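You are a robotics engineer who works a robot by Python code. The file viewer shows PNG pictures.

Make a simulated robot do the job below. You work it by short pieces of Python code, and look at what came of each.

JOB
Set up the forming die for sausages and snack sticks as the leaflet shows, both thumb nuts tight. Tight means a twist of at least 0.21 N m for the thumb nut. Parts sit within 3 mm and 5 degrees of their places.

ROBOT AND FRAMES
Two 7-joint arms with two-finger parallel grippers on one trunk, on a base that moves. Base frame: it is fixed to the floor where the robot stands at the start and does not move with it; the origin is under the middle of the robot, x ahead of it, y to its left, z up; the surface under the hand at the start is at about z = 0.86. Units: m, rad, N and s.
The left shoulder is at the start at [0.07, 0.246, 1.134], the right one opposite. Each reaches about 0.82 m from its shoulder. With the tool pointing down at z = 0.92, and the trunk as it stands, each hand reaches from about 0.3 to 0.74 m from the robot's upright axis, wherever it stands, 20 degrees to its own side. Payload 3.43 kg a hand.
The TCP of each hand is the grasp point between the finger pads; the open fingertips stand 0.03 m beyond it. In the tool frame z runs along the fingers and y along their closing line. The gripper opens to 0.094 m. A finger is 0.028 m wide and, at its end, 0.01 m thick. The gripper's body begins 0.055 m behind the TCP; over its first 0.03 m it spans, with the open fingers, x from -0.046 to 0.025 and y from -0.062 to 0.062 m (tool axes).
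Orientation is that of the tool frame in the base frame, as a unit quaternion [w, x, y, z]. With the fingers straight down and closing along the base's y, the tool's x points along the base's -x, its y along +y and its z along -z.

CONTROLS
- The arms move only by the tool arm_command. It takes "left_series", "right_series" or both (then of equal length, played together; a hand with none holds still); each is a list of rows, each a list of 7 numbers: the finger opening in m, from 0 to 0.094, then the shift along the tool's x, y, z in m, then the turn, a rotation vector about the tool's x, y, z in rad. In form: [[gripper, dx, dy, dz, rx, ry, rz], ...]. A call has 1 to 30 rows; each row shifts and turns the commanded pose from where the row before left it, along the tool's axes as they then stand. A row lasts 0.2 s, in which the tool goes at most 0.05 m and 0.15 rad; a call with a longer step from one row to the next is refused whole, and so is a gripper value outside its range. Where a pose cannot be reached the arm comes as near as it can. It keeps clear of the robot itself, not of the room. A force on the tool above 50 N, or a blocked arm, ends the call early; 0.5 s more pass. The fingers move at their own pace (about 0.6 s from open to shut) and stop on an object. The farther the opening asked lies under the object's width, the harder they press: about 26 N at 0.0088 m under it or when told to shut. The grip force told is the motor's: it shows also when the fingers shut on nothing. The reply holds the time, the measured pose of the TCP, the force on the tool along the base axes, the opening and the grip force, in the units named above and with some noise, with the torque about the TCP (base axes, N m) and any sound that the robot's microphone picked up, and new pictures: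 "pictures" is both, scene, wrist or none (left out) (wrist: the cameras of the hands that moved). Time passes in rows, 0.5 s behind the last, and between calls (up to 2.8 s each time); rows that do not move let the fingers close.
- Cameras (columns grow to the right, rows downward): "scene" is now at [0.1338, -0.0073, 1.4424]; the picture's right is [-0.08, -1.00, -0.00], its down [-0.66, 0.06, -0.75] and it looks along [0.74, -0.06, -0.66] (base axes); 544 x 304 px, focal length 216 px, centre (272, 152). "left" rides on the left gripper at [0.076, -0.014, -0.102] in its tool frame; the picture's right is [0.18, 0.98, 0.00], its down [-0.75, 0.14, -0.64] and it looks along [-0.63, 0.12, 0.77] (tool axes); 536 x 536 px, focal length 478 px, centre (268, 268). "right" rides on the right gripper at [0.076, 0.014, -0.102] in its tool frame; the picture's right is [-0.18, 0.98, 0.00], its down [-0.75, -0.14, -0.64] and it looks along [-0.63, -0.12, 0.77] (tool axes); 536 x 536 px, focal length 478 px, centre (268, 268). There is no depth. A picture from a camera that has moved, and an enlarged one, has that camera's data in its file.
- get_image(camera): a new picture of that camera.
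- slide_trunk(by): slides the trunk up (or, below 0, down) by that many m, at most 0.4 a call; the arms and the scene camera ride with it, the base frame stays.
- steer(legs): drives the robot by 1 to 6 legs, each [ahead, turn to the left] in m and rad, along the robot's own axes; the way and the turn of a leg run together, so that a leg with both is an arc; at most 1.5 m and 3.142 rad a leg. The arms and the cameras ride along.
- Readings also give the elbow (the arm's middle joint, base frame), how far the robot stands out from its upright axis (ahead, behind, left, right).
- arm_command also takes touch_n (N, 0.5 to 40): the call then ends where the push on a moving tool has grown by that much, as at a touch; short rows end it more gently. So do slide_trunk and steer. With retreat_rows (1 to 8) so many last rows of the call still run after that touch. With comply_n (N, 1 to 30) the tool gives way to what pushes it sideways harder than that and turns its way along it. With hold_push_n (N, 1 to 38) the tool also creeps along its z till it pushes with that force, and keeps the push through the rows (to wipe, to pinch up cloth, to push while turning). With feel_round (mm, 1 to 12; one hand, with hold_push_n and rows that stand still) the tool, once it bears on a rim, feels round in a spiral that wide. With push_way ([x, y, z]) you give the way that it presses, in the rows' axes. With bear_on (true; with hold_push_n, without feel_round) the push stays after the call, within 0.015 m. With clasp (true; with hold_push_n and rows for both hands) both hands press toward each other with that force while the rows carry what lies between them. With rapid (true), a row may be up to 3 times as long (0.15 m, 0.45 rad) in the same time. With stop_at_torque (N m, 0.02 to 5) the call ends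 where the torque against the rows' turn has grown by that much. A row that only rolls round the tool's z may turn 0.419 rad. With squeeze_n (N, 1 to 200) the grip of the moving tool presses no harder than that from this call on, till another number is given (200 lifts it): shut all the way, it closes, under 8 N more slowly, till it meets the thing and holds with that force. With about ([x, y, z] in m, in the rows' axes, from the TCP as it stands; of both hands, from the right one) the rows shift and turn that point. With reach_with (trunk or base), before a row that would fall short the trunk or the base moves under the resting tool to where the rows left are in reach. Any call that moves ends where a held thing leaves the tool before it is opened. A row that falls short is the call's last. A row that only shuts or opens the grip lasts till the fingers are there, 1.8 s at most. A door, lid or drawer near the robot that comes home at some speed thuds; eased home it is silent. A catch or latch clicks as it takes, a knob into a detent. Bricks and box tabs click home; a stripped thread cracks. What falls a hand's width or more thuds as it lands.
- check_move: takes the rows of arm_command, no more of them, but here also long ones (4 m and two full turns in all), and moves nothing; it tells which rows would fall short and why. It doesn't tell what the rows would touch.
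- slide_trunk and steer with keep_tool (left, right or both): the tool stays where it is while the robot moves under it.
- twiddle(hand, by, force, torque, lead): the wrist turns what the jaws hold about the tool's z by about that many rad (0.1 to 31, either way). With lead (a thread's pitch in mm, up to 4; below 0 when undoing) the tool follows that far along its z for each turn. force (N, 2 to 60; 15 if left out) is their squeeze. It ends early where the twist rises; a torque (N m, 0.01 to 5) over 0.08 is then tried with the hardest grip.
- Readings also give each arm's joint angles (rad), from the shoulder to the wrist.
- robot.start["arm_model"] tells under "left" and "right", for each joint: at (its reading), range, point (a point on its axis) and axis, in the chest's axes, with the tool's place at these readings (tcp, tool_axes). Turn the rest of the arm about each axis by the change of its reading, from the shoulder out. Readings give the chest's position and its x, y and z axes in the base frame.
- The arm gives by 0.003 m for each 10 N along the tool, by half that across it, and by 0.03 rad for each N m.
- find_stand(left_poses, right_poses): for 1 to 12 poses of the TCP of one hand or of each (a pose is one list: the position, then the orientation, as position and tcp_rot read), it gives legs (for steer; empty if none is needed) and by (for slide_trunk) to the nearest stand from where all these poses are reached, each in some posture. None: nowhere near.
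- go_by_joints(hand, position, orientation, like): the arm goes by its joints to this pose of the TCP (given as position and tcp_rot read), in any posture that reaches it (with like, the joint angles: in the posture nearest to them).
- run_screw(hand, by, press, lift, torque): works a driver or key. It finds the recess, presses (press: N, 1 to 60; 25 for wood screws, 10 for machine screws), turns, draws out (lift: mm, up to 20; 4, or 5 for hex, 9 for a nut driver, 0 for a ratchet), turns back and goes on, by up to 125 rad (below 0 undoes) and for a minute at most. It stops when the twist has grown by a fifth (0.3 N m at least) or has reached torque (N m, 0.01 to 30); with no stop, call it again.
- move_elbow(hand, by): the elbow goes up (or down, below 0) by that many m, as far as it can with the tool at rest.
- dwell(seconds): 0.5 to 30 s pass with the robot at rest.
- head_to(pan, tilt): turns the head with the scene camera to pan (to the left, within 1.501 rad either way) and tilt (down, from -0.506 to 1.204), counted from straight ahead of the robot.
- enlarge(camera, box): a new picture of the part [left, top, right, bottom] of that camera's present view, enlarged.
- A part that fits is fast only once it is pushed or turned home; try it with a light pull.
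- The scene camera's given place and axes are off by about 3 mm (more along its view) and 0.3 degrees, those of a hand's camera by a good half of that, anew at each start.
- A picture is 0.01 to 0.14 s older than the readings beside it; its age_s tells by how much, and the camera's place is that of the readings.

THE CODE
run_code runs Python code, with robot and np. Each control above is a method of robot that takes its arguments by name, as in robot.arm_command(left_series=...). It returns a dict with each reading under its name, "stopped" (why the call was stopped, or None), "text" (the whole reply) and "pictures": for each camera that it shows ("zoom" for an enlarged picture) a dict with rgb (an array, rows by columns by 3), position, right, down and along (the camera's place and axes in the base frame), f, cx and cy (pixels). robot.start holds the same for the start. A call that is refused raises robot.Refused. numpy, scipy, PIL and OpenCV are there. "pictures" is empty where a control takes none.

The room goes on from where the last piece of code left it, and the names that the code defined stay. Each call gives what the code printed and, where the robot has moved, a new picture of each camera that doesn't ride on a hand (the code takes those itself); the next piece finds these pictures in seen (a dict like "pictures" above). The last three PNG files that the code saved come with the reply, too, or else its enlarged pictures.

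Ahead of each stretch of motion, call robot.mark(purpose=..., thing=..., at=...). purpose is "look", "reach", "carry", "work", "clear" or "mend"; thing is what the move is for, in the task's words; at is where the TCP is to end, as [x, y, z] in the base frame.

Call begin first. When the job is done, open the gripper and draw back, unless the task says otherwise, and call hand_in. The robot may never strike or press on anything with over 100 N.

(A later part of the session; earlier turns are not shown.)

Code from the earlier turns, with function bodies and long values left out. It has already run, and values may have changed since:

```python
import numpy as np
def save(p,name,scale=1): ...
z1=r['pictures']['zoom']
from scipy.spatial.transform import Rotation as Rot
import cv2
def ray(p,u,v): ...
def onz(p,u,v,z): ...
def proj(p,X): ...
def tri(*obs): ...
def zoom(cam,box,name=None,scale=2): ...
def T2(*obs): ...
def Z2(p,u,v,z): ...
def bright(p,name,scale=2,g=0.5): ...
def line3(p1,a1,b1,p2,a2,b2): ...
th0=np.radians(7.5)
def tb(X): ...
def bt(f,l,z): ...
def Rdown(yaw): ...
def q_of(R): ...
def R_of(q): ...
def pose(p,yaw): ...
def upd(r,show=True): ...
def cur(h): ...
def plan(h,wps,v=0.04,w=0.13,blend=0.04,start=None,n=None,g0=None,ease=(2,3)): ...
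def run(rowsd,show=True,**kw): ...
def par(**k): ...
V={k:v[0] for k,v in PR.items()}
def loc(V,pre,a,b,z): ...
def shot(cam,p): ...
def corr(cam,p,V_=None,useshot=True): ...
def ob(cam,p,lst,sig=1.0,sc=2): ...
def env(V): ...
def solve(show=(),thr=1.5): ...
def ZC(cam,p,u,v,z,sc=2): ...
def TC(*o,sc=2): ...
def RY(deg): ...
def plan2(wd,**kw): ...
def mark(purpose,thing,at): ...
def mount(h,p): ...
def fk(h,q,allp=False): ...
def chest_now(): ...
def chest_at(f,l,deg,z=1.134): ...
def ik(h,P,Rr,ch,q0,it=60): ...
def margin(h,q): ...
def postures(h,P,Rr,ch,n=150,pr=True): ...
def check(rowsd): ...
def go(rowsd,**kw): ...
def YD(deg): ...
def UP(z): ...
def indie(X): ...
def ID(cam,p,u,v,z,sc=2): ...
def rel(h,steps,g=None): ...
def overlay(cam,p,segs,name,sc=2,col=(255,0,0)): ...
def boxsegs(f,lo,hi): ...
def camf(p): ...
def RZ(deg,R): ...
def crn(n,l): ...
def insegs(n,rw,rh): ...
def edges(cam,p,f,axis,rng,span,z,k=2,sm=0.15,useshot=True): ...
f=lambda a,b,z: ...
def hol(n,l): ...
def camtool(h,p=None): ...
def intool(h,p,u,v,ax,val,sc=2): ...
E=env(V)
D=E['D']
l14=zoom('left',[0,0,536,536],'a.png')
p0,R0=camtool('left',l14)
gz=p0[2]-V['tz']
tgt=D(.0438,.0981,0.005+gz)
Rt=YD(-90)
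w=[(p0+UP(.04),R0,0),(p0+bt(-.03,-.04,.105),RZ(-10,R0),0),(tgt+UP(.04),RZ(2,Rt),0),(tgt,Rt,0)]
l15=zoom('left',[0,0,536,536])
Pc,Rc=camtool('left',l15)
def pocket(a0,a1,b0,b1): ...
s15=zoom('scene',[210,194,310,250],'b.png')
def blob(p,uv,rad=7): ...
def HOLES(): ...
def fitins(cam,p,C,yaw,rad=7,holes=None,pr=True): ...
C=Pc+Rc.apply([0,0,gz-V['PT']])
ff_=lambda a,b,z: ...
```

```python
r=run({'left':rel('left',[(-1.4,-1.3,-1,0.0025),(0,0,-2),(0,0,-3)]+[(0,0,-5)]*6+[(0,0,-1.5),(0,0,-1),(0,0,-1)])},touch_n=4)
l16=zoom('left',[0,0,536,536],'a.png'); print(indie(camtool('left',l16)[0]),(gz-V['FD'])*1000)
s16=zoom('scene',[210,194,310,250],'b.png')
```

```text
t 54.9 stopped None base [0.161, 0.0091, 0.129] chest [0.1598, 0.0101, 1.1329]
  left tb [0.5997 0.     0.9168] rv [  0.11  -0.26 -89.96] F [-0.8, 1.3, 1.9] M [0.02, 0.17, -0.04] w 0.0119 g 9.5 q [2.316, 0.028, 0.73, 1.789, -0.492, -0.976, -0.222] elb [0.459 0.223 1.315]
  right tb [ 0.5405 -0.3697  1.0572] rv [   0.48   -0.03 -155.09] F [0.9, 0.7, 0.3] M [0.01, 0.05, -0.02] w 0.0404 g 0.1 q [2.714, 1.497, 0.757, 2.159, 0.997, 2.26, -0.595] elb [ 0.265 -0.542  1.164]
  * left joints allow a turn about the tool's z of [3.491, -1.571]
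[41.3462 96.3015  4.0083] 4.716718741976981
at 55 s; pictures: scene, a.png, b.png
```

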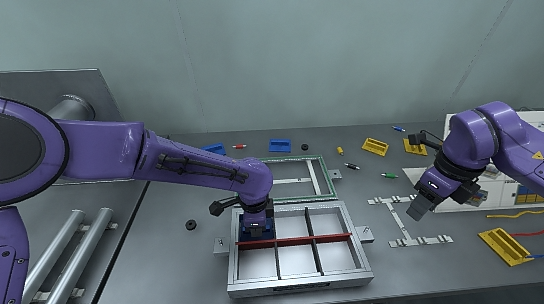

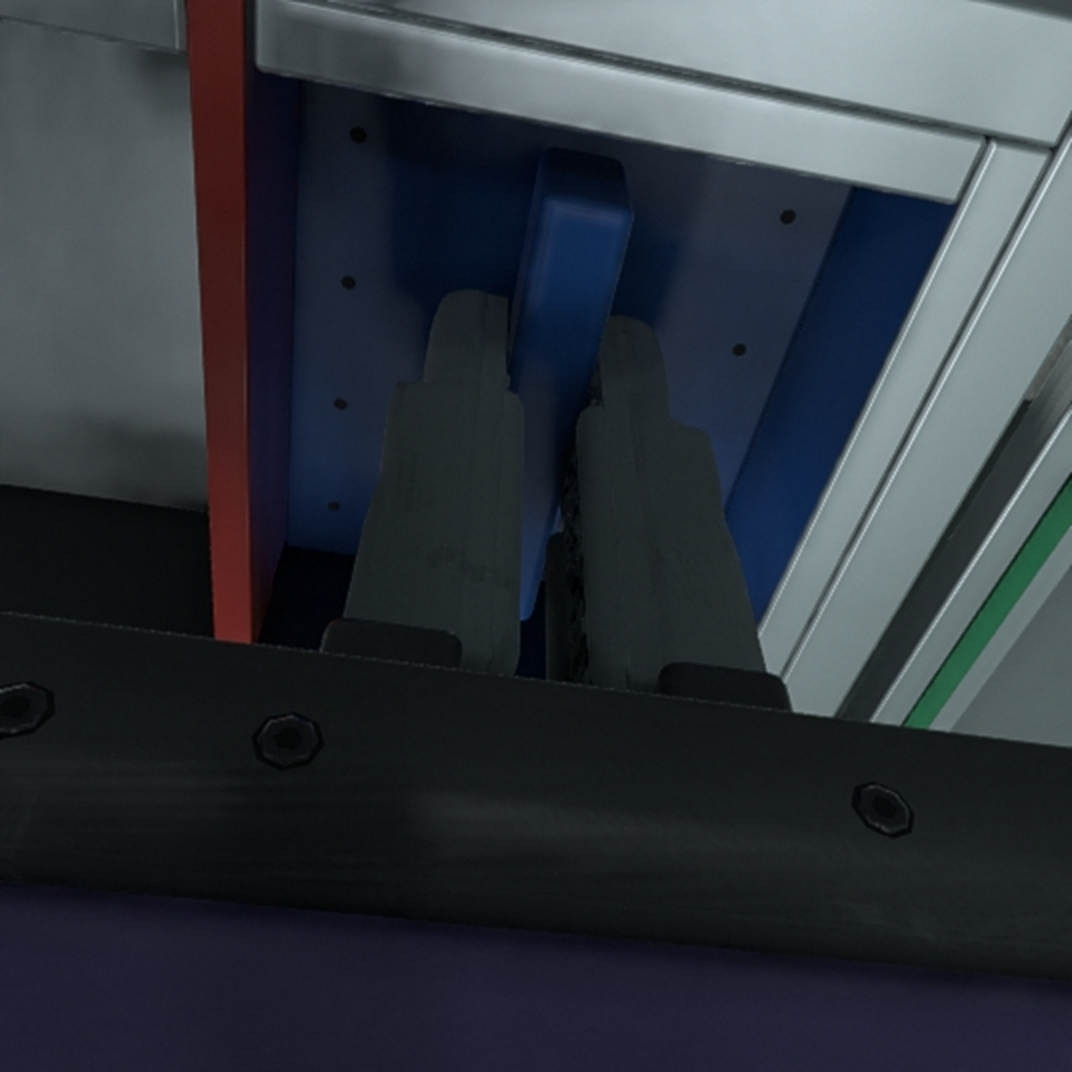

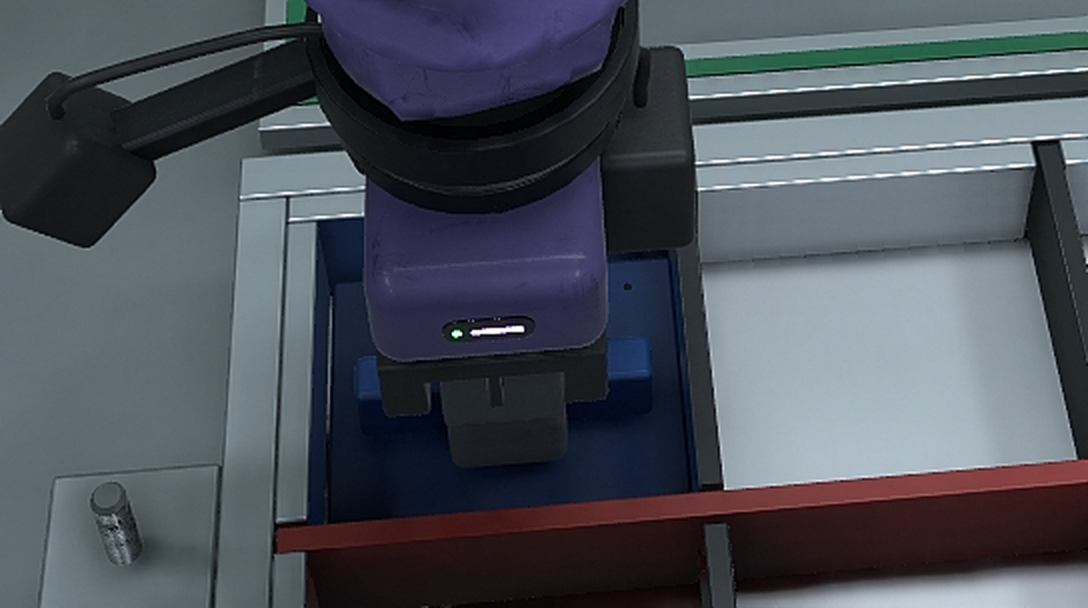

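```python
mark('clear','blue sausage insert',bt(.76,.08,1.01))
r=run({'left':[[0.026,0,0,0,0,0,0]]},show=False); p0,R0=cur('left')
r=go({'left':plan('left',[(p0+UP(.085),R0,.028),(bt(.76,.08,1.01),RY(-80),.03)],v=0.045,blend=0.045)})
pb=E['P']('u3',0,0,0.0395)
mark('reach','blue sausage insert',pb)
r=upd(robot.steer(legs=[[0,float(np.radians(-45))]],keep_tool='left'))
S3=r['pictures']['scene']; save(S3,'a.png',2)
```

```text
t 57.9 stopped None base [0.161, 0.0091, 0.129] chest [0.1593, 0.0104, 1.1353]
  left tb [0.7584 0.0814 1.0107] rv [  0.25  -0.02 -79.77] F [0.7, 0.2, 0.7] M [0.02, 0.02, -0.01] w 0.0288 g 0.0 q [2.178, 0.122, 0.703, 1.161, -0.232, -1.494, -0.351] elb [0.481 0.25  1.281]
  right tb [ 0.5404 -0.3698  1.0573] rv [   0.48   -0.03 -155.09] F [-0.1, 0.2, -0.4] M [-0.03, -0.04, 0.01] w 0.0404 g 0.1 q [2.712, 1.499, 0.757, 2.161, 0.997, 2.257, -0.595] elb [ 0.265 -0.542  1.164]
  * left joints allow a turn about the tool's z of [3.491, -3.316]
t 63.1 stopped None base [0.1588, 0.0094, -0.4] chest [0.1598, 0.0106, 1.1354]
  left tb [0.759  0.0812 1.0106] rv [ -0.14  -0.24 -79.93] F [-0.2, -0.3, 0.5] M [-0.02, 0.02, 0.02] w 0.0288 g 0.0 q [2.82, 0.798, 0.106, 1.838, -0.508, -1.354, -0.188] elb [0.528 0.296 1.32 ]
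  right tb [ 0.3066 -0.5124  1.0576] rv [  0.19   0.16 174.45] F [0.6, 0.2, -0.2] M [-0.02, -0.02, 0.0] w 0.0404 g 0.1 q [2.712, 1.489, 0.754, 2.155, 1.0, 2.26, -0.592] elb [-0.016 -0.524  1.167]
  * cut short leg 1
at 63 s; pictures: scene, a.png
```

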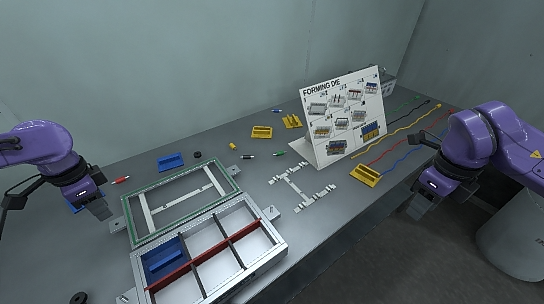

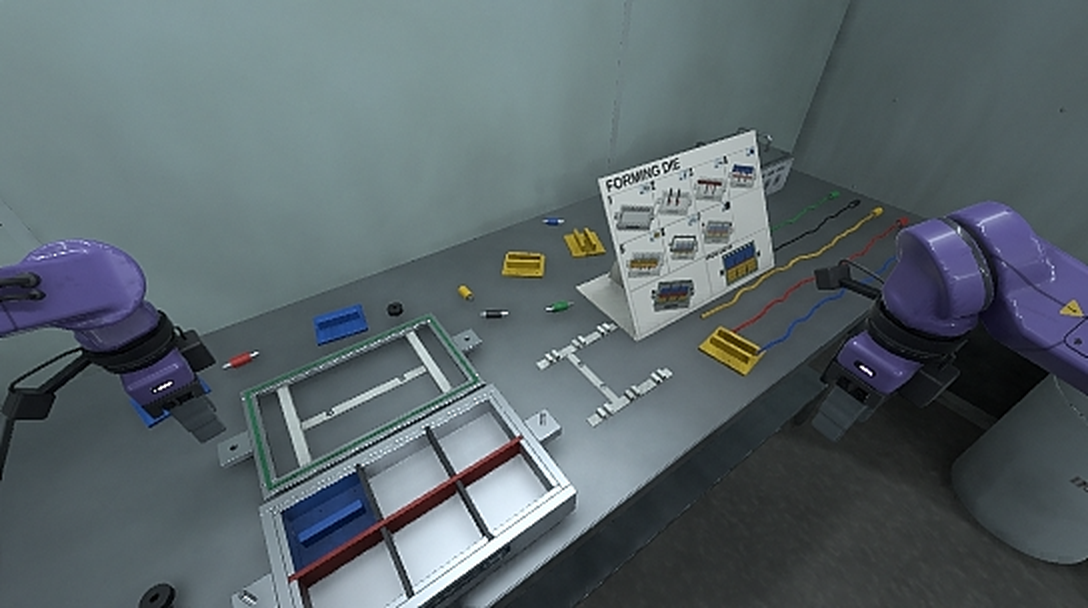

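```python
print(r['text'])
a=zoom('scene',[294,60,394,116],'a.png'); b=zoom('scene',[300,112,400,168],'b.png'); s17=zoom('scene',[335,150,425,200],'c.png'); s17b=zoom('scene',[240,102,330,152])
print('bin',[ZC('scene',S3,u,v,0) for u,v in [(952,470),(965,505),(1010,540),(1080,562)]])
print('leaf top',TC(('scene',z1,358,76),('scene',S3,604,179)))
print('legs',ZC('scene',S3,797,424,0))
Rg=Rdown(th0+V['u3y']-np.pi/2)
print(check({'left':plan('left',[(pb+UP(.08),Rg,.03),(pb,Rg,.03)])}))
```

```text
clock: 63.1
left_position: [0.7419, 0.1796, 1.0106]
left_tcp_rot: [0.002, 0.591, 0.807, -0.001]
left_force: [-0.2, -0.3, 0.5]
left_moment: [-0.02, 0.02, 0.02]
left_width: 0.0288
left_grip_force: 0.0
left_joint angles: [2.82, 0.798, 0.106, 1.838, -0.508, -1.354, -0.188]
left_elbow: [0.4853, 0.3625, 1.3198]
right_position: [0.3709, -0.468, 1.0576]
right_tcp_rot: [0.001, 1.0, 0.017, -0.001]
right_force: [0.6, 0.2, -0.2]
right_moment: [-0.02, -0.02, 0.0]
right_width: 0.0404
right_grip_force: 0.1
right_joint angles: [2.712, 1.489, 0.754, 2.155, 1.0, 2.26, -0.592]
right_elbow: [0.0529, -0.5213, 1.1668]
trunk travel left (down, up): [-0.715, 0.125]
robot x, y, heading: [0.1588, 0.0094, -0.4]
stands out: [0.528, 0.272, 0.526, 0.602]
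chest position: [0.1598, 0.0106, 1.1354]
chest axes: [[0.9205, -0.3908, -0.0002], [0.3908, 0.9205, 0.0], [0.0002, -0.0001, 1.0]]
head pan, tilt: [-0.084, 0.726]
cut short: leg 1
bin [array([ 0.0608, -1.6967,  0.    ]), array([-0.014 , -1.5906,  0.    ]), array([-0.1379, -1.5784,  0.    ]), array([-0.2816, -1.6743,  0.    ])]
leaf top (array([ 0.7463, -0.5327,  1.1387]), array([3.2, 3.2]))
legs [ 0.4811 -1.4246  0.    ]
left hand would fall short: row 8, 11 (row 8: the arm is stretched; short by 0.004 m and 0.0 rad; no clear posture reaches the last pose from here; it does with the base 0.1 m ahead and 0.0 to the left; it does with the tool turned by [0.227, -0.471, 0.0] rad about the base axes; with reach_with the robot looks for a place from which the rows are in reach)
at 63 s; pictures: scene, a.png, b.png, c.png
```

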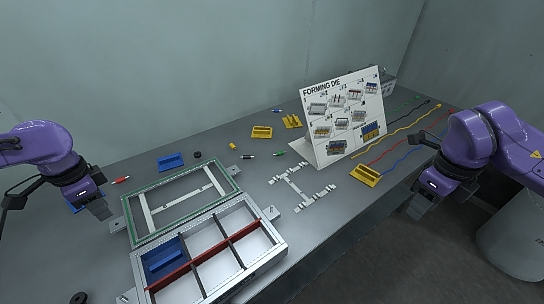

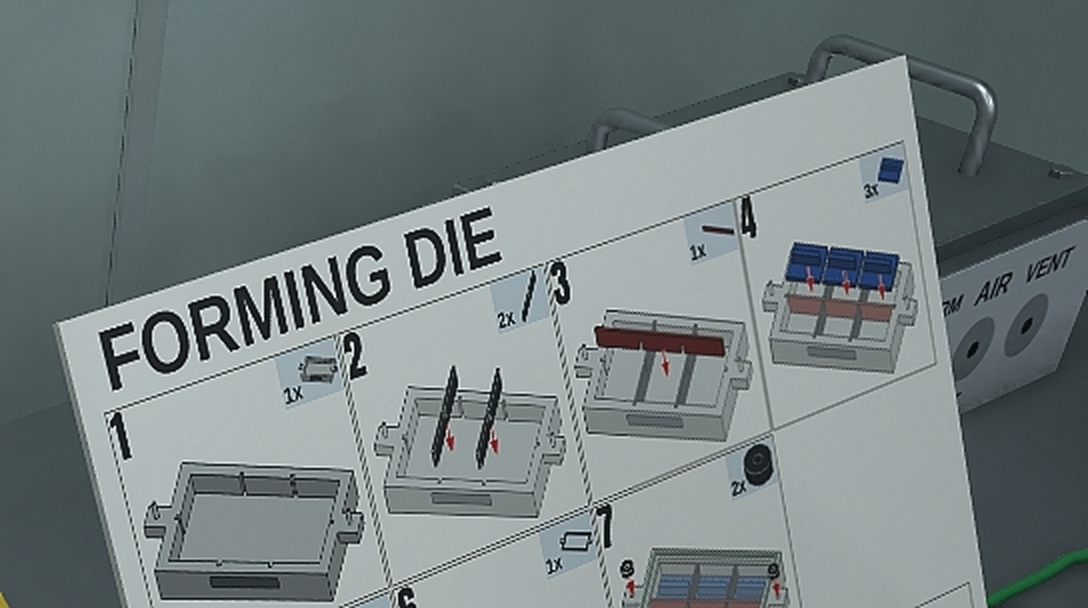

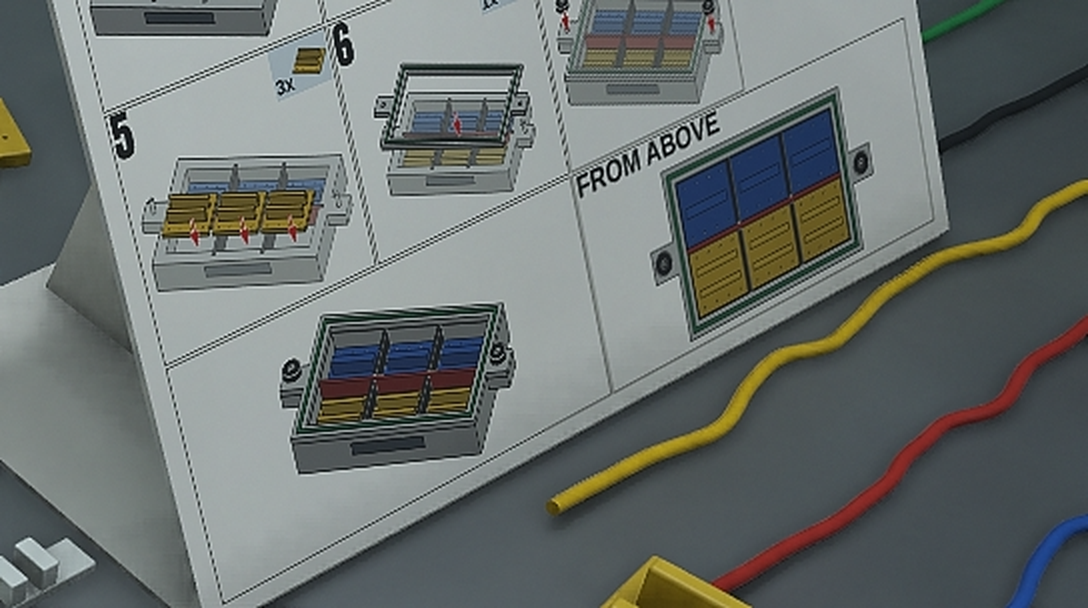

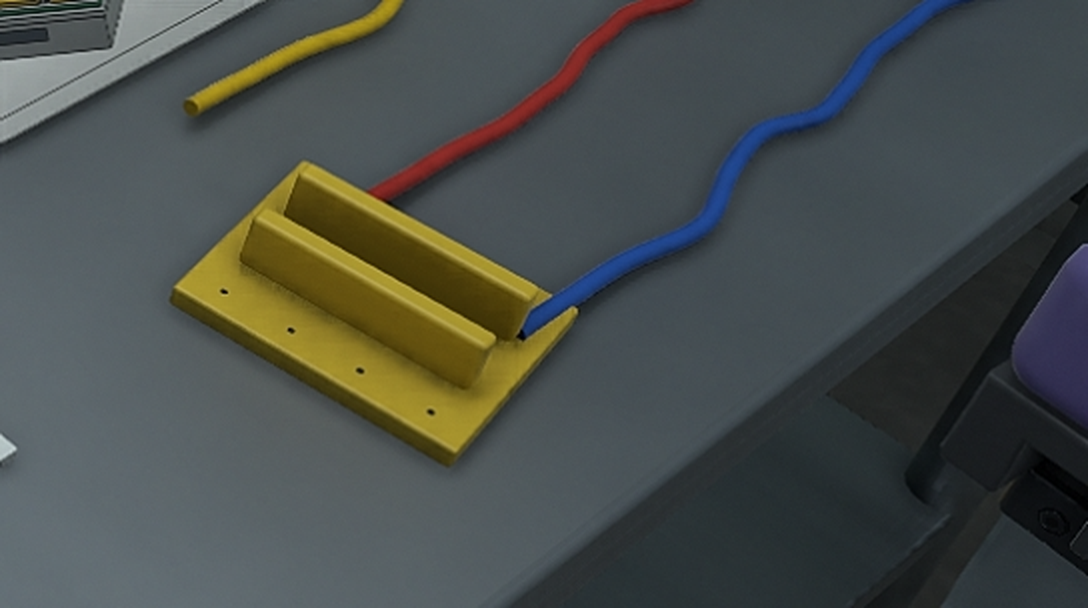

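```python
r=upd(robot.steer(legs=[[0,float(np.radians(-14))]]))
r=go({'left':plan('left',[(pb+UP(.10)+bt(-.02,-.02,0),Rg,.03),(pb+UP(.035),Rg,.03)],v=0.04,blend=.04,start=camtool('left'))})
l18=zoom('left',[0,0,536,536]); Pc,Rc=camtool('left',l18); print(tb(Pc),tb(pb))
overlay('left',l18,insegs('u3',V['RW'],V['RH']),'a.png')
res=fitins('left',l18,E['P']('u3',0,0,V['PT']),V['u3y'],rad=10)
```

```text
t 64.6 stopped None base [0.1624, 0.0073, -0.645] chest [0.16, 0.0098, 1.1348]
  left tb [ 0.7639 -0.0667  1.0097] rv [ -0.01  -0.13 -93.94] F [0.9, 0.1, -0.1] M [-0.02, -0.02, -0.01] w 0.0288 g 0.1 q [2.819, 0.796, 0.106, 1.836, -0.506, -1.354, -0.192] elb [0.593 0.197 1.318]
  right tb [ 0.1805 -0.5339  1.0585] rv [  0.17   0.15 160.44] F [0.7, 0.3, -0.4] M [0.04, 0.01, 0.0] w 0.0404 g 0.1 q [2.712, 1.491, 0.754, 2.155, 0.998, 2.258, -0.592] elb [-0.137 -0.467  1.165]
t 67.5 stopped None base [0.1624, 0.0073, -0.645] chest [0.1596, 0.0095, 1.135]
  left tb [0.9762 0.1656 0.9355] rv [  0.11  -0.25 -72.91] F [0.5, 0.4, 0.7] M [-0.01, 0.0, 0.04] w 0.0288 g 0.2 q [2.255, 1.051, 0.124, 0.822, -0.302, -1.501, -0.667] elb [0.653 0.199 1.205]
  right tb [ 0.1801 -0.534   1.0584] rv [  0.17   0.15 160.57] F [0.0, -0.4, 0.3] M [-0.01, 0.03, 0.0] w 0.0404 g 0.0 q [2.712, 1.491, 0.754, 2.155, 0.998, 2.258, -0.592] elb [-0.137 -0.467  1.165]
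  * left joints allow a turn about the tool's z of [2.443, -4.014]
[0.9751 0.1655 0.9348] [0.9764 0.1653 0.8993]
  left n 5 tb [0.9776 0.1665 0.8664] die [421.8 263.5 -45.8] yaw 16.26 rel die 16.15 scale 0.9734 res 2.64
at 67 s; pictures: scene, a.png
```

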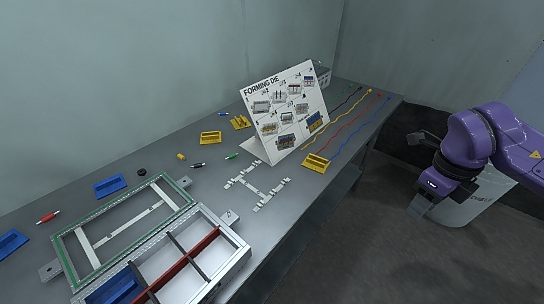

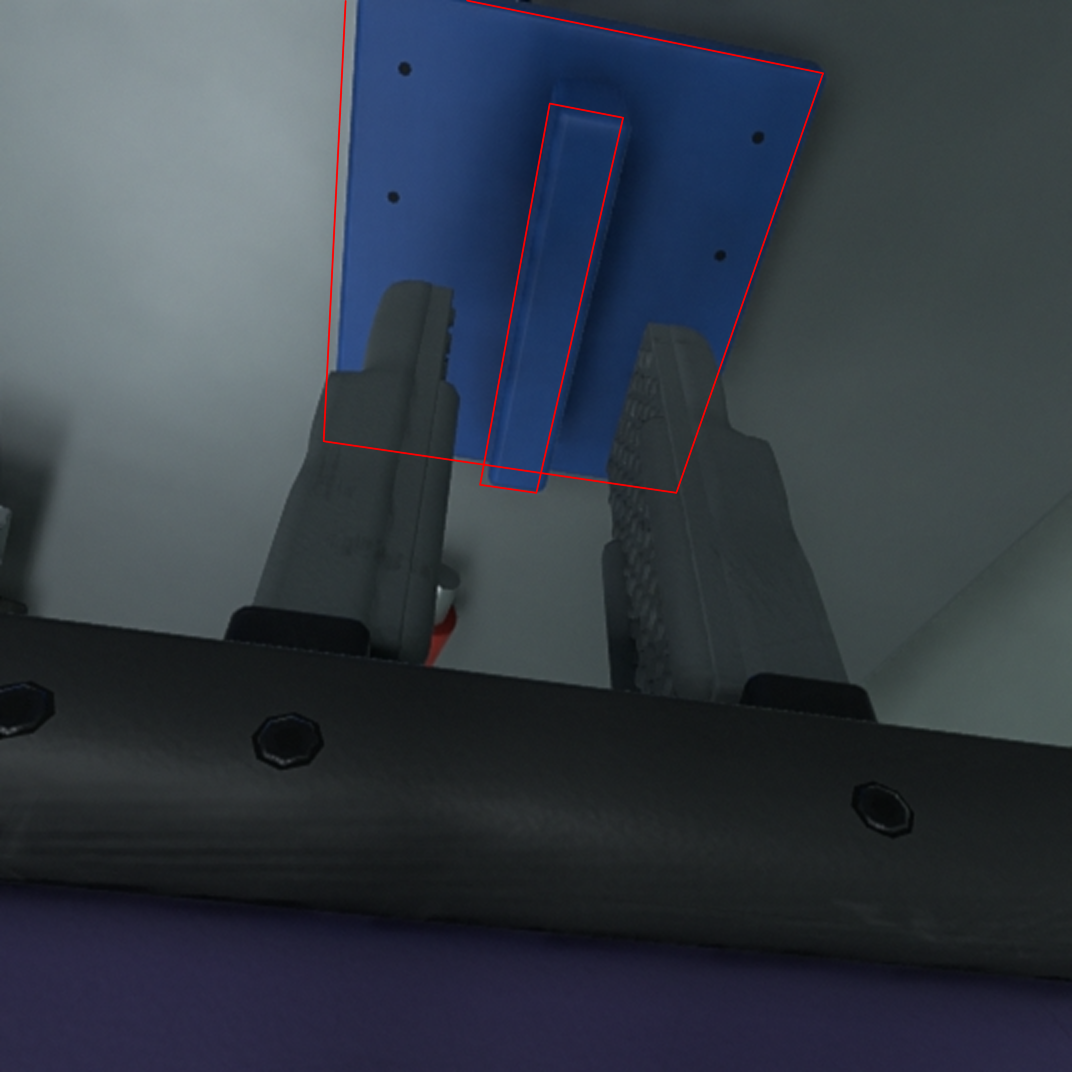

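```python
def near4(s=1): return [(a*V['HA'],s*b) for a in (-1,1) for b in (V['HC'],V['HB'])]
X,y,k=fitins('left',l18,E['P']('u3',0,0,V['PT']),V['u3y'],rad=10,holes=near4())
assert abs(k-1)<0.015
pb=np.array([X[0],X[1],V['tz']+0.0395]); Rg=Rdown(th0+y-np.pi/2)
r=go({'left':plan('left',[(pb,Rg,.024)],v=0.02,start=(Pc,Rc))+[[0,0,0,0,0,0,0]]},squeeze_n=7)
l19=zoom('left',[0,0,536,536],'a.png'); Pc,Rc=camtool('left',l19); print(tb(Pc),tb(pb))
fitins('left',l19,X,y,holes=near4())
gz=Pc[2]-V['tz']; tgt=D(.0428,-.0005,0.006+gz); Rt=YD(-90)
w=[(Pc+UP(.04),Rc,0),(Pc+bt(-.05,-.03,.10),Rc,0),(tgt+UP(.04),Rt,0),(tgt,Rt,0)]
print(check({'left':plan('left',w+[(tgt-UP(.04),Rt,0)],start=(Pc,Rc))}))
```

```text
left n 4 tb [0.9779 0.1657 0.8664] die [422.  262.8 -45.8] yaw 17.09 rel die 16.98 scale 0.9972 res 0.02
t 70.1 stopped None base [0.1624, 0.0073, -0.645] chest [0.1596, 0.0094, 1.135]
  left tb [0.9794 0.1658 0.9002] rv [ -0.11   0.25 -72.85] F [-0.2, 0.7, 0.0] M [-0.04, -0.1, 0.0] w 0.0115 g 10.7 q [2.101, 1.042, 0.178, 0.764, -0.257, -1.44, -0.726] elb [0.658 0.195 1.185]
  right tb [ 0.1801 -0.5341  1.0583] rv [  0.17   0.15 160.57] F [0.0, 0.8, -0.1] M [-0.01, 0.02, 0.01] w 0.0404 g 0.1 q [2.712, 1.491, 0.754, 2.155, 0.998, 2.258, -0.592] elb [-0.137 -0.467  1.165]
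  * left joints allow a turn about the tool's z of [2.443, -4.014]
[0.9799 0.1646 0.8991] [0.9779 0.1657 0.8993]
  left n 4 tb [0.9795 0.1649 0.8664] die [423.6 261.9 -45.8] yaw 17.01 rel die 16.90 scale 0.9961 res 0.02
every row is in reach
at 70 s; pictures: scene, a.png
```

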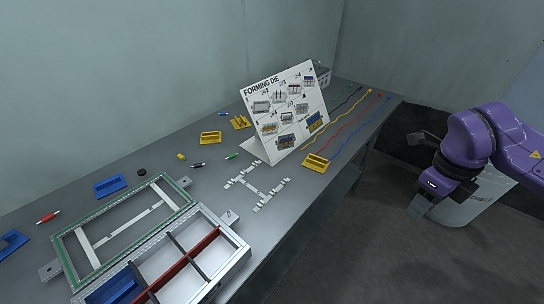

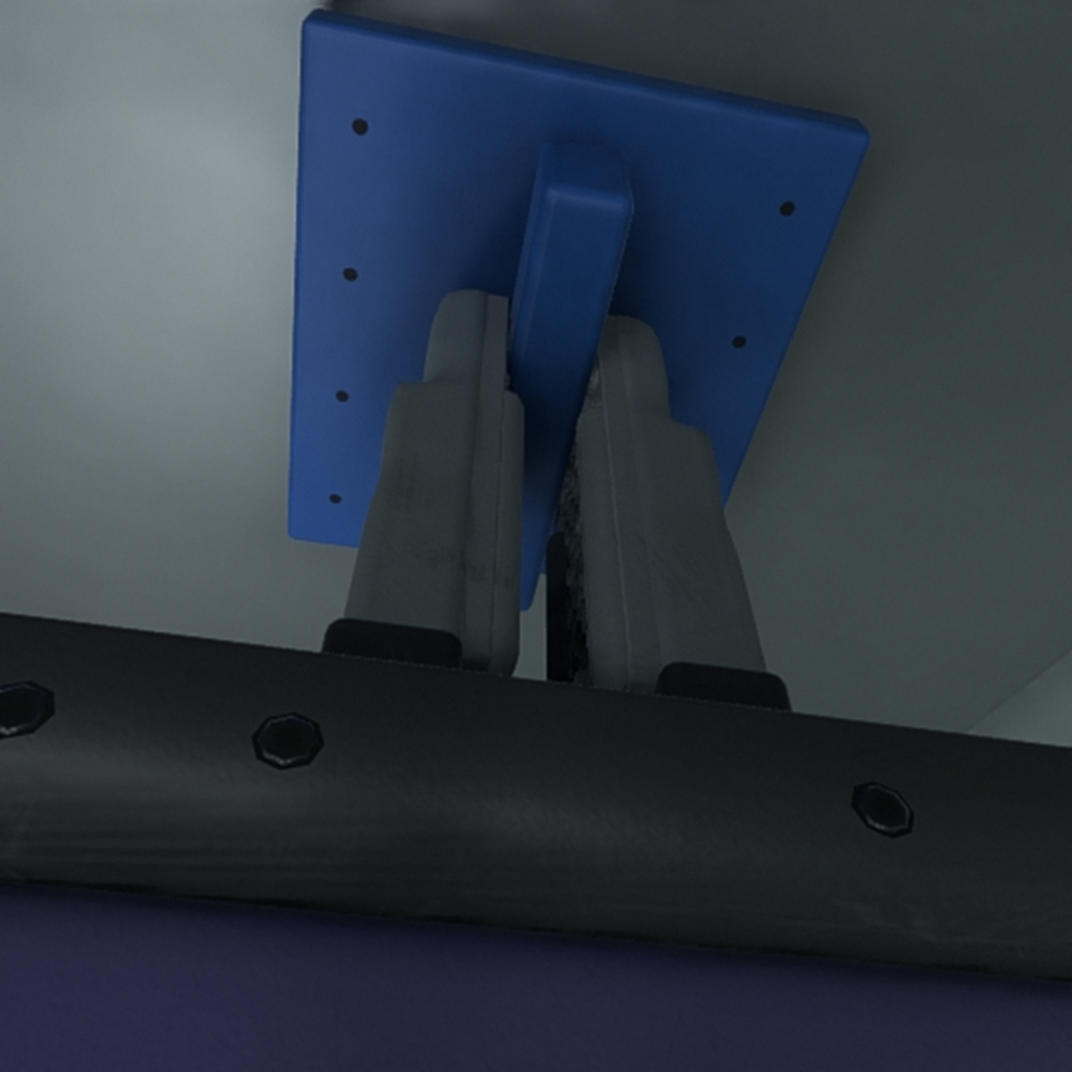

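```python
mark('carry','blue sausage insert',tgt-UP(.04))
r=go({'left':plan('left',w,v=0.04,w=0.13,blend=0.03,start=((Pc+pb)/2,Rg))})
def look_pocket(h,a0,b0,s,box):
    p=zoom(h,[0,0,536,536]); Pc,Rc=camtool(h,p)
    print('tcp',indie(Pc),'tilt',np.degrees(tb(Rc.apply([0,0,1]))[:2]))
    C=Pc+Rc.apply([0,0,gz-V['PT']])
    fitins(h,p,C,0,rad=10)
    sc=None
    if box is not None:
        sc=zoom('scene',box,'b.png'); fitins('scene',sc,C,0)
    save(p,'a.png',2)
    return p,sc,C
def boxat(X,w=100):
    S_=robot.get_image(camera='scene')['pictures']['scene']; u,v=proj(S_,X); hh=w*304/544
    u=np.clip(u,w/2,544-w/2); v=np.clip(v,hh/2,304-hh/2); return [u-w/2,v-hh/2,u+w/2,v+hh/2]
l20,s20,C=look_pocket('left',.0438,0,1,boxat(D(.0438,0)))
print('hand: red',edges('left',l20,D,0,(-7,0),(-25,35),-2,1),edges('left',l20,D,0,(-7,0),(-85,-65),-2,1),'back seam',edges('left',l20,D,0,(87,96),(-30,30),0),'outer',edges('left',l20,D,0,(100,108),(10,40),0,1),edges('left',l20,D,0,(100,108),(-90,-50),0,1),'blackL',edges('left',l20,D,1,(42,57),(15,70),-2,3),'blackR',edges('left',l20,D,1,(-57,-42),(-45,-12),-2))
print('scene: red',edges('scene',s20,D,0,(-5,7),(-35,35),-2),'back',edges('scene',s20,D,0,(101,108),(-130,-90),0,1),'blackR',edges('scene',s20,D,1,(-55,-43),(-45,-15),-2,3),'blackL',edges('scene',s20,D,1,(43,55),(15,70),-2,3))
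```

```text
t 74.8 stopped None base [0.1624, 0.0073, -0.645] chest [0.1607, 0.0101, 1.1352]
  left tb [ 0.6017 -0.0989  0.9583] rv [ -0.1    0.39 -89.8 ] F [-0.3, 0.7, -1.5] M [0.01, -0.05, 0.01] w 0.0115 g 10.8 q [2.382, 1.185, 0.763, 2.32, -0.897, -1.628, 0.693] elb [0.64  0.231 1.213]
  right tb [ 0.1802 -0.5344  1.0582] rv [  0.17   0.15 160.57] F [0.6, 0.6, 0.1] M [-0.01, 0.0, 0.0] w 0.0404 g 0.0 q [2.71, 1.492, 0.752, 2.157, 0.998, 2.257, -0.592] elb [-0.135 -0.464  1.165]
  * left joints allow a turn about the tool's z of [3.84, -4.014]
tcp [43.0664 -2.7108 45.5681] tilt [-0.2848  0.1132]
  left n 7 tb [ 0.5992 -0.0993  0.9251] die [42.8 -1.5 12.9] yaw 0.80 rel die 0.69 scale 0.9876 res 2.92
  scene n 6 tb [ 0.6014 -0.0985  0.9251] die [45.  -0.7 12.9] yaw 0.06 rel die -0.05 scale 1.0014 res 0.11
hand: red [(-3.2, 195)] [(-3.0, 120)] back seam [(89.9, 285), (91.0, 252)] outer [(102.8, 255)] [(103.0, 58)] blackL out blackR [(-53.8, 129), (-47.9, 77)]
scene: red [(-1.0, 73), (-0.2, 37)] back out blackR [(-52.6, 312), (-52.0, 102), (-47.3, 99)] blackL [(46.0, 153), (50.8, 8), (51.6, 18)]
at 75 s; pictures: scene, b.png, a.png
```

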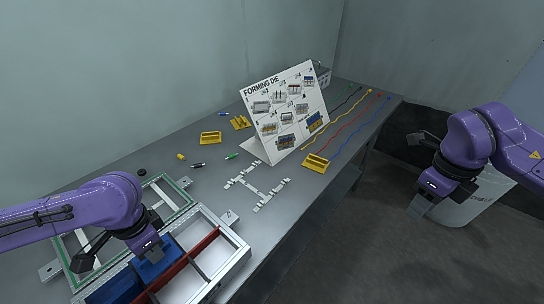

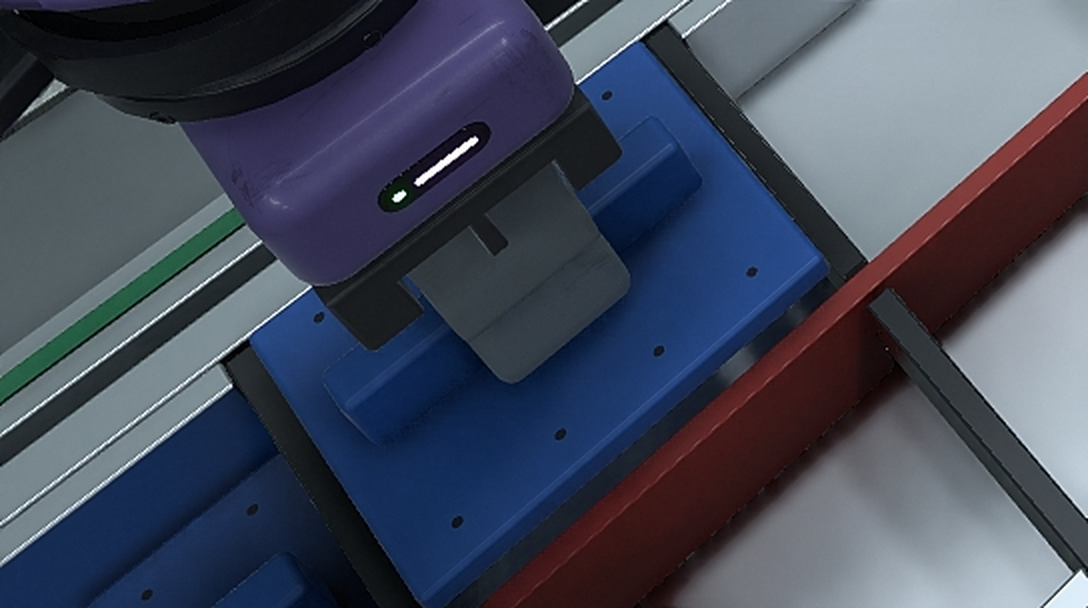

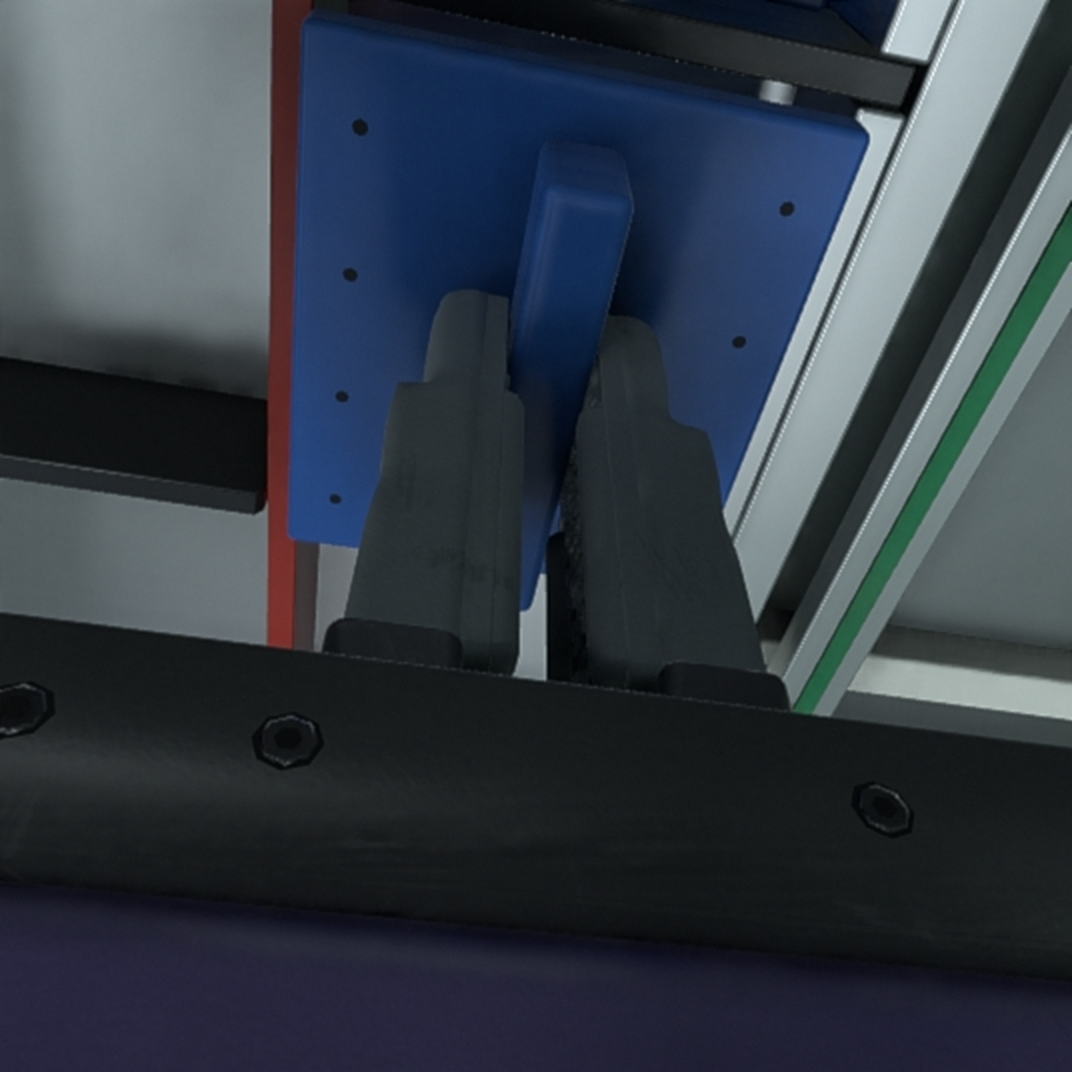

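```python
def fitins(cam,p,C,yaw,rad=7,holes=None,pr=True):
    q=corr(cam,p); Rz=Rot.from_euler('z',th0+yaw); A=[];B=[]
    for a,b in (holes or HOLES()):
        uv=blob(p,proj(q,C+Rz.apply([a,b,0])),rad)
        if uv is not None: X=onz(q,uv[0],uv[1],C[2]); A.append(a+1j*b); B.append(X[0]+1j*X[1])
    if len(A)<2: print('  holes',len(A)); return None
    A=np.array(A);B=np.array(B)
    while True:
        k=((B-B.mean())*np.conj(A-A.mean())).sum()/(abs(A-A.mean())**2).sum(); c=B.mean()-k/abs(k)*A.mean(); e=abs(B-B.mean()-k*(A-A.mean()))
        if e.max()<0.0005 or len(A)<=3: break
        m=np.arange(len(A))!=e.argmax(); A=A[m];B=B[m]
    X=np.array([c.real,c.imag,C[2]]); y=np.angle(k)-th0
    if pr: print(' ',cam,'n',len(A),'tb',tb(X),'die',indie(X).round(1),'yaw %.2f rel die %.2f scale %.4f res %.2f'%(np.degrees(y),np.degrees(y-V['dy']),abs(k),1000*e.max()))
    return X,y,abs(k)
X,y,k=fitins('left',l20,C,0); d=indie(X)
print(edges('left',l20,D,1,(42,53),(50,70),-2,2))
a_=((d[0]+1.4)+45.0)/2; b_=((d[1]+1.2)+(-0.7+0.4))/2; print(a_,b_)
assert abs(a_-44)<2 and abs(b_)<2 and abs(y-V['dy'])<0.008
r=run({'left':rel('left',[(43.95-a_,-0.2-b_,-2,-(y-V['dy'])/2),(0,0,-3),(0,0,-3)]+[(0,0,-5)]*6+[(0,0,-2.5),(0,0,-1.5),(0,0,-1)])},touch_n=4)
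l21=zoom('left',[0,0,536,536],'a.png'); print(indie(camtool('left',l21)[0]),(gz-V['FD'])*1000)
```

```text
left n 6 tb [ 0.5991 -0.0999  0.9251] die [42.8 -2.2 12.9] yaw -0.01 rel die -0.12 scale 0.9946 res 0.10
[(43.5, 58), (49.1, 89)]
44.586971613366934 -0.6388107767437441
t 77.5 stopped None base [0.1624, 0.0073, -0.645] chest [0.1604, 0.0106, 1.1347]
  left tb [ 0.6006 -0.0977  0.9174] rv [ -0.12   0.14 -89.8 ] F [-0.1, 0.2, 1.9] M [0.0, -0.13, 0.01] w 0.0115 g 10.9 q [2.267, 1.175, 0.747, 2.32, -1.049, -1.522, 0.681] elb [0.646 0.22  1.202]
  right tb [ 0.1799 -0.534   1.0585] rv [  0.17   0.15 160.57] F [0.4, 0.2, 0.5] M [0.0, 0.0, 0.04] w 0.0404 g 0.1 q [2.712, 1.492, 0.754, 2.155, 0.998, 2.258, -0.592] elb [-0.135 -0.468  1.163]
  * left joints allow a turn about the tool's z of [3.665, -4.189]
[42.2942 -0.929   5.0391] 4.947726140628876
at 77 s; pictures: scene, a.png
```

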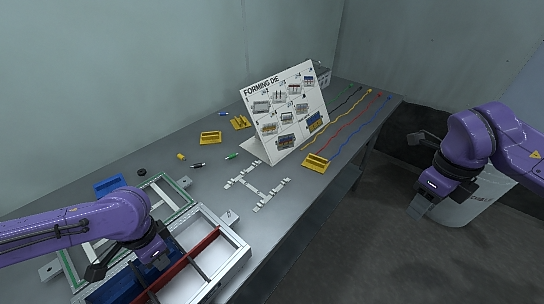

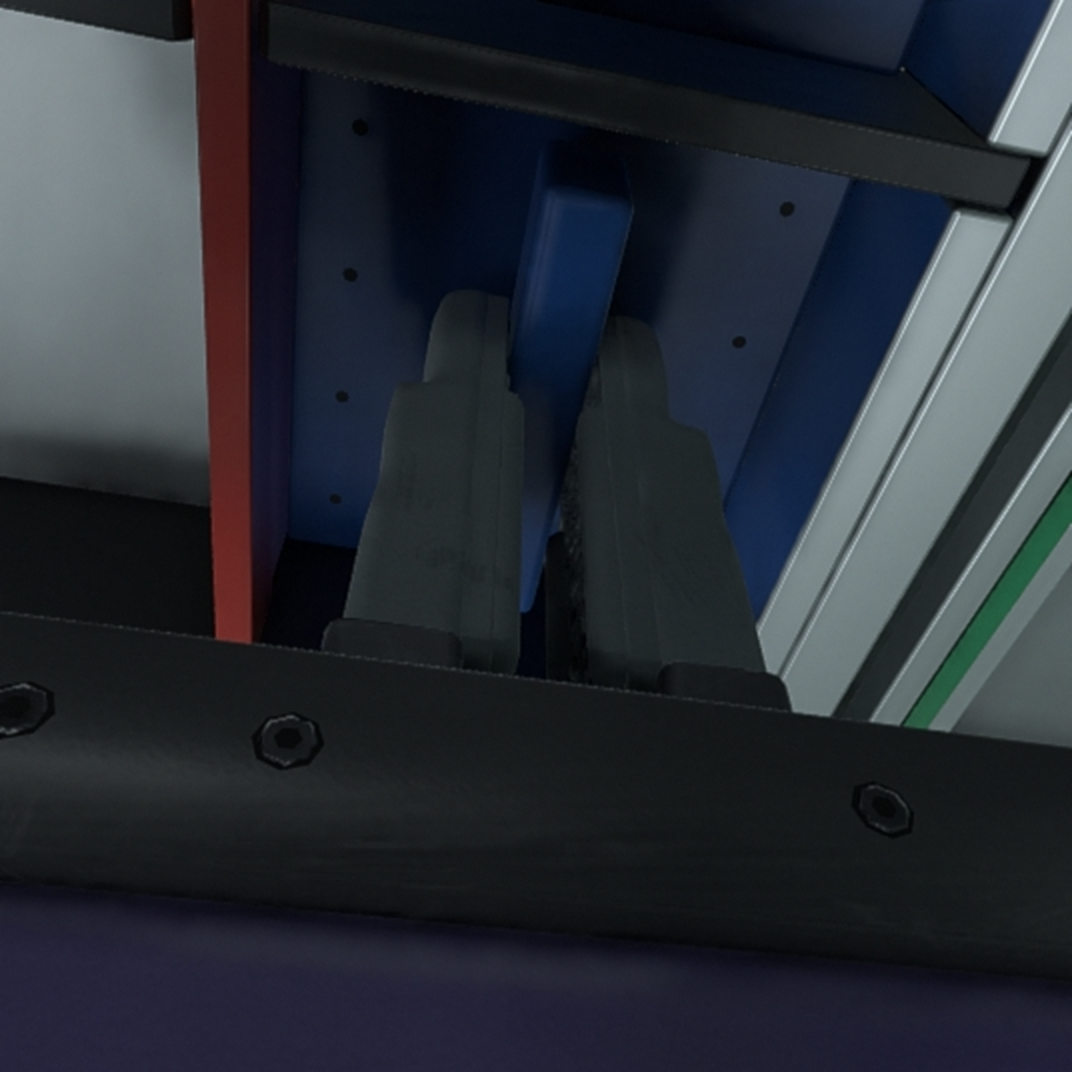

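```python
def atlf(p,u,v,l):
    o,d=ray(corr('scene',p),u/2,v/2); o=tb(o); d=tb(d); return o+d*(l-o[1])/d[1]
print('BR',ZC('scene',b,948,231,.862) if isinstance(b,dict) else None)
print('TL',atlf(a,60,321,-.548),'TR',atlf(a,906,55,-.968))
LP=np.array([[.625+t*.147,l,.86+t*.268] for t in np.linspace(0,1,30) for l in np.linspace(-.546,-.97,43)])
def segd(A,B):
    d=B-A; t=np.clip((LP-A)@d/(d@d),0,1); return np.linalg.norm(LP-A-t[:,None]*d,axis=1).min()
def clear_leaf(h,q,ch):
    P,Rt,pts,_=fk(h,q,True); W=[tb(ch[0]+ch[1]@x) for x in list(pts)+[P,P+Rt@np.array([.088,.016*(1 if h=='right' else -1),-.113])]]
    return np.round([segd(W[3],W[5]),segd(W[5],W[7]),segd(W[6],W[8])],3)
for (f_,l_,hd,z_) in [(.17,-.55,90,1.255),(.17,-.65,75,1.255)]:
    ch=chest_at(f_,l_,hd,z_); print(f_,l_,hd)
    for q in postures('right',E['P']('y2',0,0,.0395),RY(np.degrees(V['y2y'])+270),ch,150,pr=False):
        if q[5]>0: print('   ',q.round(2),'elb',tb(ch[0]+ch[1]@fk('right',q,True)[2][3]).round(2),clear_leaf('right',q,ch))
```

```text
BR [ 0.6175 -0.9673  0.862 ]
TL [ 0.7713 -0.548   1.127 ] TR [ 0.7653 -0.968   1.1233]
0.17 -0.55 90
    [ 2.86  1.46 -2.04  1.02 -2.48  1.14  2.48] elb [ 0.71 -0.49  1.26] [0.067 0.165 0.131]
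    [ 2.53  1.47 -1.77  1.02 -2.42  1.17  2.45] elb [ 0.71 -0.49  1.26] [0.065 0.165 0.131]
    [ 2.07  1.47 -1.38  1.02 -2.35  1.21  2.41] elb [ 0.71 -0.48  1.25] [0.062 0.165 0.131]
    [-0.36  0.66 -1.16  1.02 -0.67  2.17  2.47] elb [ 0.61 -0.57  1.06] [0.001 0.165 0.131]
    [ 1.74  1.46 -1.11  1.02 -2.29  1.25  2.39] elb [ 0.71 -0.47  1.24] [0.058 0.165 0.131]
    [-0.07  0.78 -0.94  1.02 -1.1   2.13  2.28] elb [ 0.64 -0.51  1.07] [0.003 0.165 0.131]
    [ 0.2   0.94 -0.75  1.02 -1.43  1.96  2.2 ] elb [ 0.66 -0.47  1.1 ] [0.007 0.165 0.131]
    [ 0.81  1.29 -0.58  1.02 -1.97  1.5   2.26] elb [ 0.7  -0.45  1.19] [0.032 0.165 0.131]
    [0.94 2.01 0.61 1.02 2.86 0.94 2.95] elb [ 0.69 -0.58  1.3 ] [0.074 0.165 0.131]
    [ 0.28  1.74  0.71  1.02 -2.67  1.06  2.57] elb [ 0.7  -0.51  1.28] [0.073 0.165 0.131]
    [ 1.45  2.33  0.89  1.02  1.79  1.17 -3.  ] elb [ 0.64 -0.66  1.26] [0.047 0.165 0.131]
    [-0.17  1.69  1.02  1.02 -2.51  1.13  2.49] elb [ 0.71 -0.49  1.27] [0.068 0.165 0.131]
    [ 2.56  2.55  1.8   1.02 -0.27  2.1   2.68] elb [ 0.6  -0.61  1.07] [0.003 0.165 0.131]
    [-1.15  1.67  1.82  1.02 -2.34  1.22  2.41] elb [ 0.71 -0.48  1.25] [0.061 0.165 0.131]
0.17 -0.65 75
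    [-0.93  0.94 -2.18  1.3   0.72  1.7  -2.71] elb [ 0.64 -0.82  1.15] [0.005 0.165 0.131]
    [-0.67  0.83 -2.15  1.3   0.38  1.9  -2.88] elb [ 0.62 -0.8   1.11] [0.004 0.165 0.131]
    [-0.26  0.66 -2.02  1.3  -0.27  2.22  3.  ] elb [ 0.61 -0.74  1.05] [0.003 0.165 0.131]
    [-0.    0.57 -1.9   1.3  -0.68  2.34  2.74] elb [ 0.6  -0.68  1.03] [0.003 0.165 0.131]
    [ 0.38  0.5  -1.69  1.3  -1.17  2.3   2.46] elb [ 0.61 -0.6   1.03] [0.001 0.165 0.131]
    [ 1.03  0.54 -1.32  1.3  -1.68  1.8   2.37] elb [ 0.64 -0.5   1.13] [0.005 0.165 0.131]
    [ 2.91  1.19 -1.14  1.3   2.66  0.78 -2.83] elb [ 0.7  -0.69  1.33] [0.09  0.165 0.131]
    [ 1.42  0.66 -1.13  1.3  -1.95  1.42  2.45] elb [ 0.67 -0.5   1.21] [0.033 0.165 0.131]
    [ 1.78  0.81 -1.    1.3  -2.27  1.1   2.62] elb [ 0.69 -0.53  1.28] [0.068 0.165 0.131]
    [ 2.05  0.93 -0.96  1.3  -2.57  0.92  2.81] elb [ 0.7  -0.57  1.31] [0.083 0.165 0.131]
    [ 2.03  2.13  0.96  1.3   0.94  1.56 -2.62] elb [ 0.65 -0.82  1.18] [0.013 0.165 0.131]
    [ 2.36  2.26  0.97  1.3   0.53  1.82 -2.8 ] elb [ 0.63 -0.81  1.13] [0.    0.165 0.131]
    [ 2.61  2.37  1.03  1.3   0.17  2.02 -3.  ] elb [ 0.62 -0.78  1.08] [0.004 0.165 0.131]
    [ 1.66  2.01  1.04  1.3   1.29  1.32 -2.53] elb [ 0.66 -0.81  1.23] [0.041 0.165 0.131]
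    [ 2.88  2.48  1.13  1.3  -0.27  2.22  3.  ] elb [ 0.61 -0.74  1.05] [0.003 0.165 0.131]
    [ 1.1   1.92  1.28  1.3   1.69  1.09 -2.51] elb [ 0.68 -0.78  1.28] [0.066 0.165 0.131]
    [ 0.77  1.89  1.46  1.3   1.91  0.99 -2.54] elb [ 0.69 -0.76  1.3 ] [0.075 0.165 0.131]
    [-0.29  1.97  2.03  1.3   2.72  0.77 -2.86] elb [ 0.7  -0.68  1.33] [0.091 0.165 0.131]
    [-1.15  2.24  2.18  1.3  -2.5   0.95  2.76] elb [ 0.7  -0.56  1.31] [0.081 0.165 0.131]
    [-0.86  2.12  2.18  1.3  -2.86  0.82  3.  ] elb [ 0.7  -0.61  1.33] [0.089 0.165 0.131]
at 77 s; pictures: none, as the robot has not moved
```

```python
mark('clear','blue sausage insert',bt(.74,.06,1.01))
r=run({'left':[[0.026,0,0,0,0,0,0]]},show=False); p0,R0=camtool('left')
r=go({'left':plan('left',[(p0+UP(.085),R0,.028),(bt(.76,.06,1.01),RY(-80),.03)],v=0.045,blend=0.045,start=(p0,R0))},show=False)
pb=E['P']('u2',0,0,0.0395); Rg=Rdown(th0+V['u2y']-np.pi/2)
mark('reach','blue sausage insert',pb)
r=upd(robot.steer(legs=[[0,float(np.radians(-20))]]))
r=go({'left':plan('left',[(pb+UP(.10)+bt(-.02,0,0),Rg,.03),(pb+UP(.035),Rg,.03)],v=0.04,blend=.04,start=camtool('left'))})
l18=zoom('left',[0,0,536,536]); Pc,Rc=camtool('left',l18); print(tb(Pc),tb(pb))
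overlay('left',l18,insegs('u2',V['RW'],V['RH']),'a.png')
X,y,k=fitins('left',l18,E['P']('u2',0,0,V['PT']),V['u2y'],rad=10,holes=near4())
```

```text
t 82.3 stopped None base [0.1601, 0.0073, -0.995] chest [0.1602, 0.0101, 1.1349]
  left tb [ 0.7479 -0.1477  1.0113] rv [ -0.12   0.14 -99.93] F [0.3, 0.4, -0.3] M [0.0, 0.0, -0.01] w 0.0287 g 0.0 q [2.538, 1.775, 0.895, 2.005, -0.67, -2.436, 0.607] elb [0.669 0.162 1.097]
  right tb [ 0.0012 -0.51    1.0567] rv [  0.15  -0.01 140.56] F [-0.1, 0.2, -0.2] M [0.0, -0.01, 0.03] w 0.0404 g 0.1 q [2.712, 1.492, 0.752, 2.155, 0.997, 2.258, -0.593] elb [-0.274 -0.337  1.167]
t 84.8 stopped None base [0.1601, 0.0073, -0.995] chest [0.1609, 0.0104, 1.1349]
  left tb [ 0.9917 -0.1096  0.9347] rv [  0.01   0.13 -97.66] F [0.1, -0.3, -0.1] M [-0.01, 0.02, 0.0] w 0.0287 g 0.0 q [2.119, 1.248, 0.639, 0.827, -0.663, -1.669, -0.609] elb [0.702 0.054 1.173]
  right tb [ 0.001  -0.5112  1.0566] rv [  0.15  -0.01 140.56] F [-0.3, -0.8, 0.6] M [0.01, -0.01, -0.01] w 0.0404 g 0.1 q [2.712, 1.492, 0.752, 2.155, 0.997, 2.258, -0.593] elb [-0.274 -0.337  1.167]
  * left joints allow a turn about the tool's z of [2.443, -3.84]
[ 0.9903 -0.11    0.9347] [ 0.9899 -0.1101  0.8993]
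  left n 4 tb [ 0.9921 -0.1119  0.8664] die [435.7 -14.9 -45.8] yaw -7.99 rel die -8.10 scale 1.0081 res 0.03
at 85 s; pictures: scene, a.png
```

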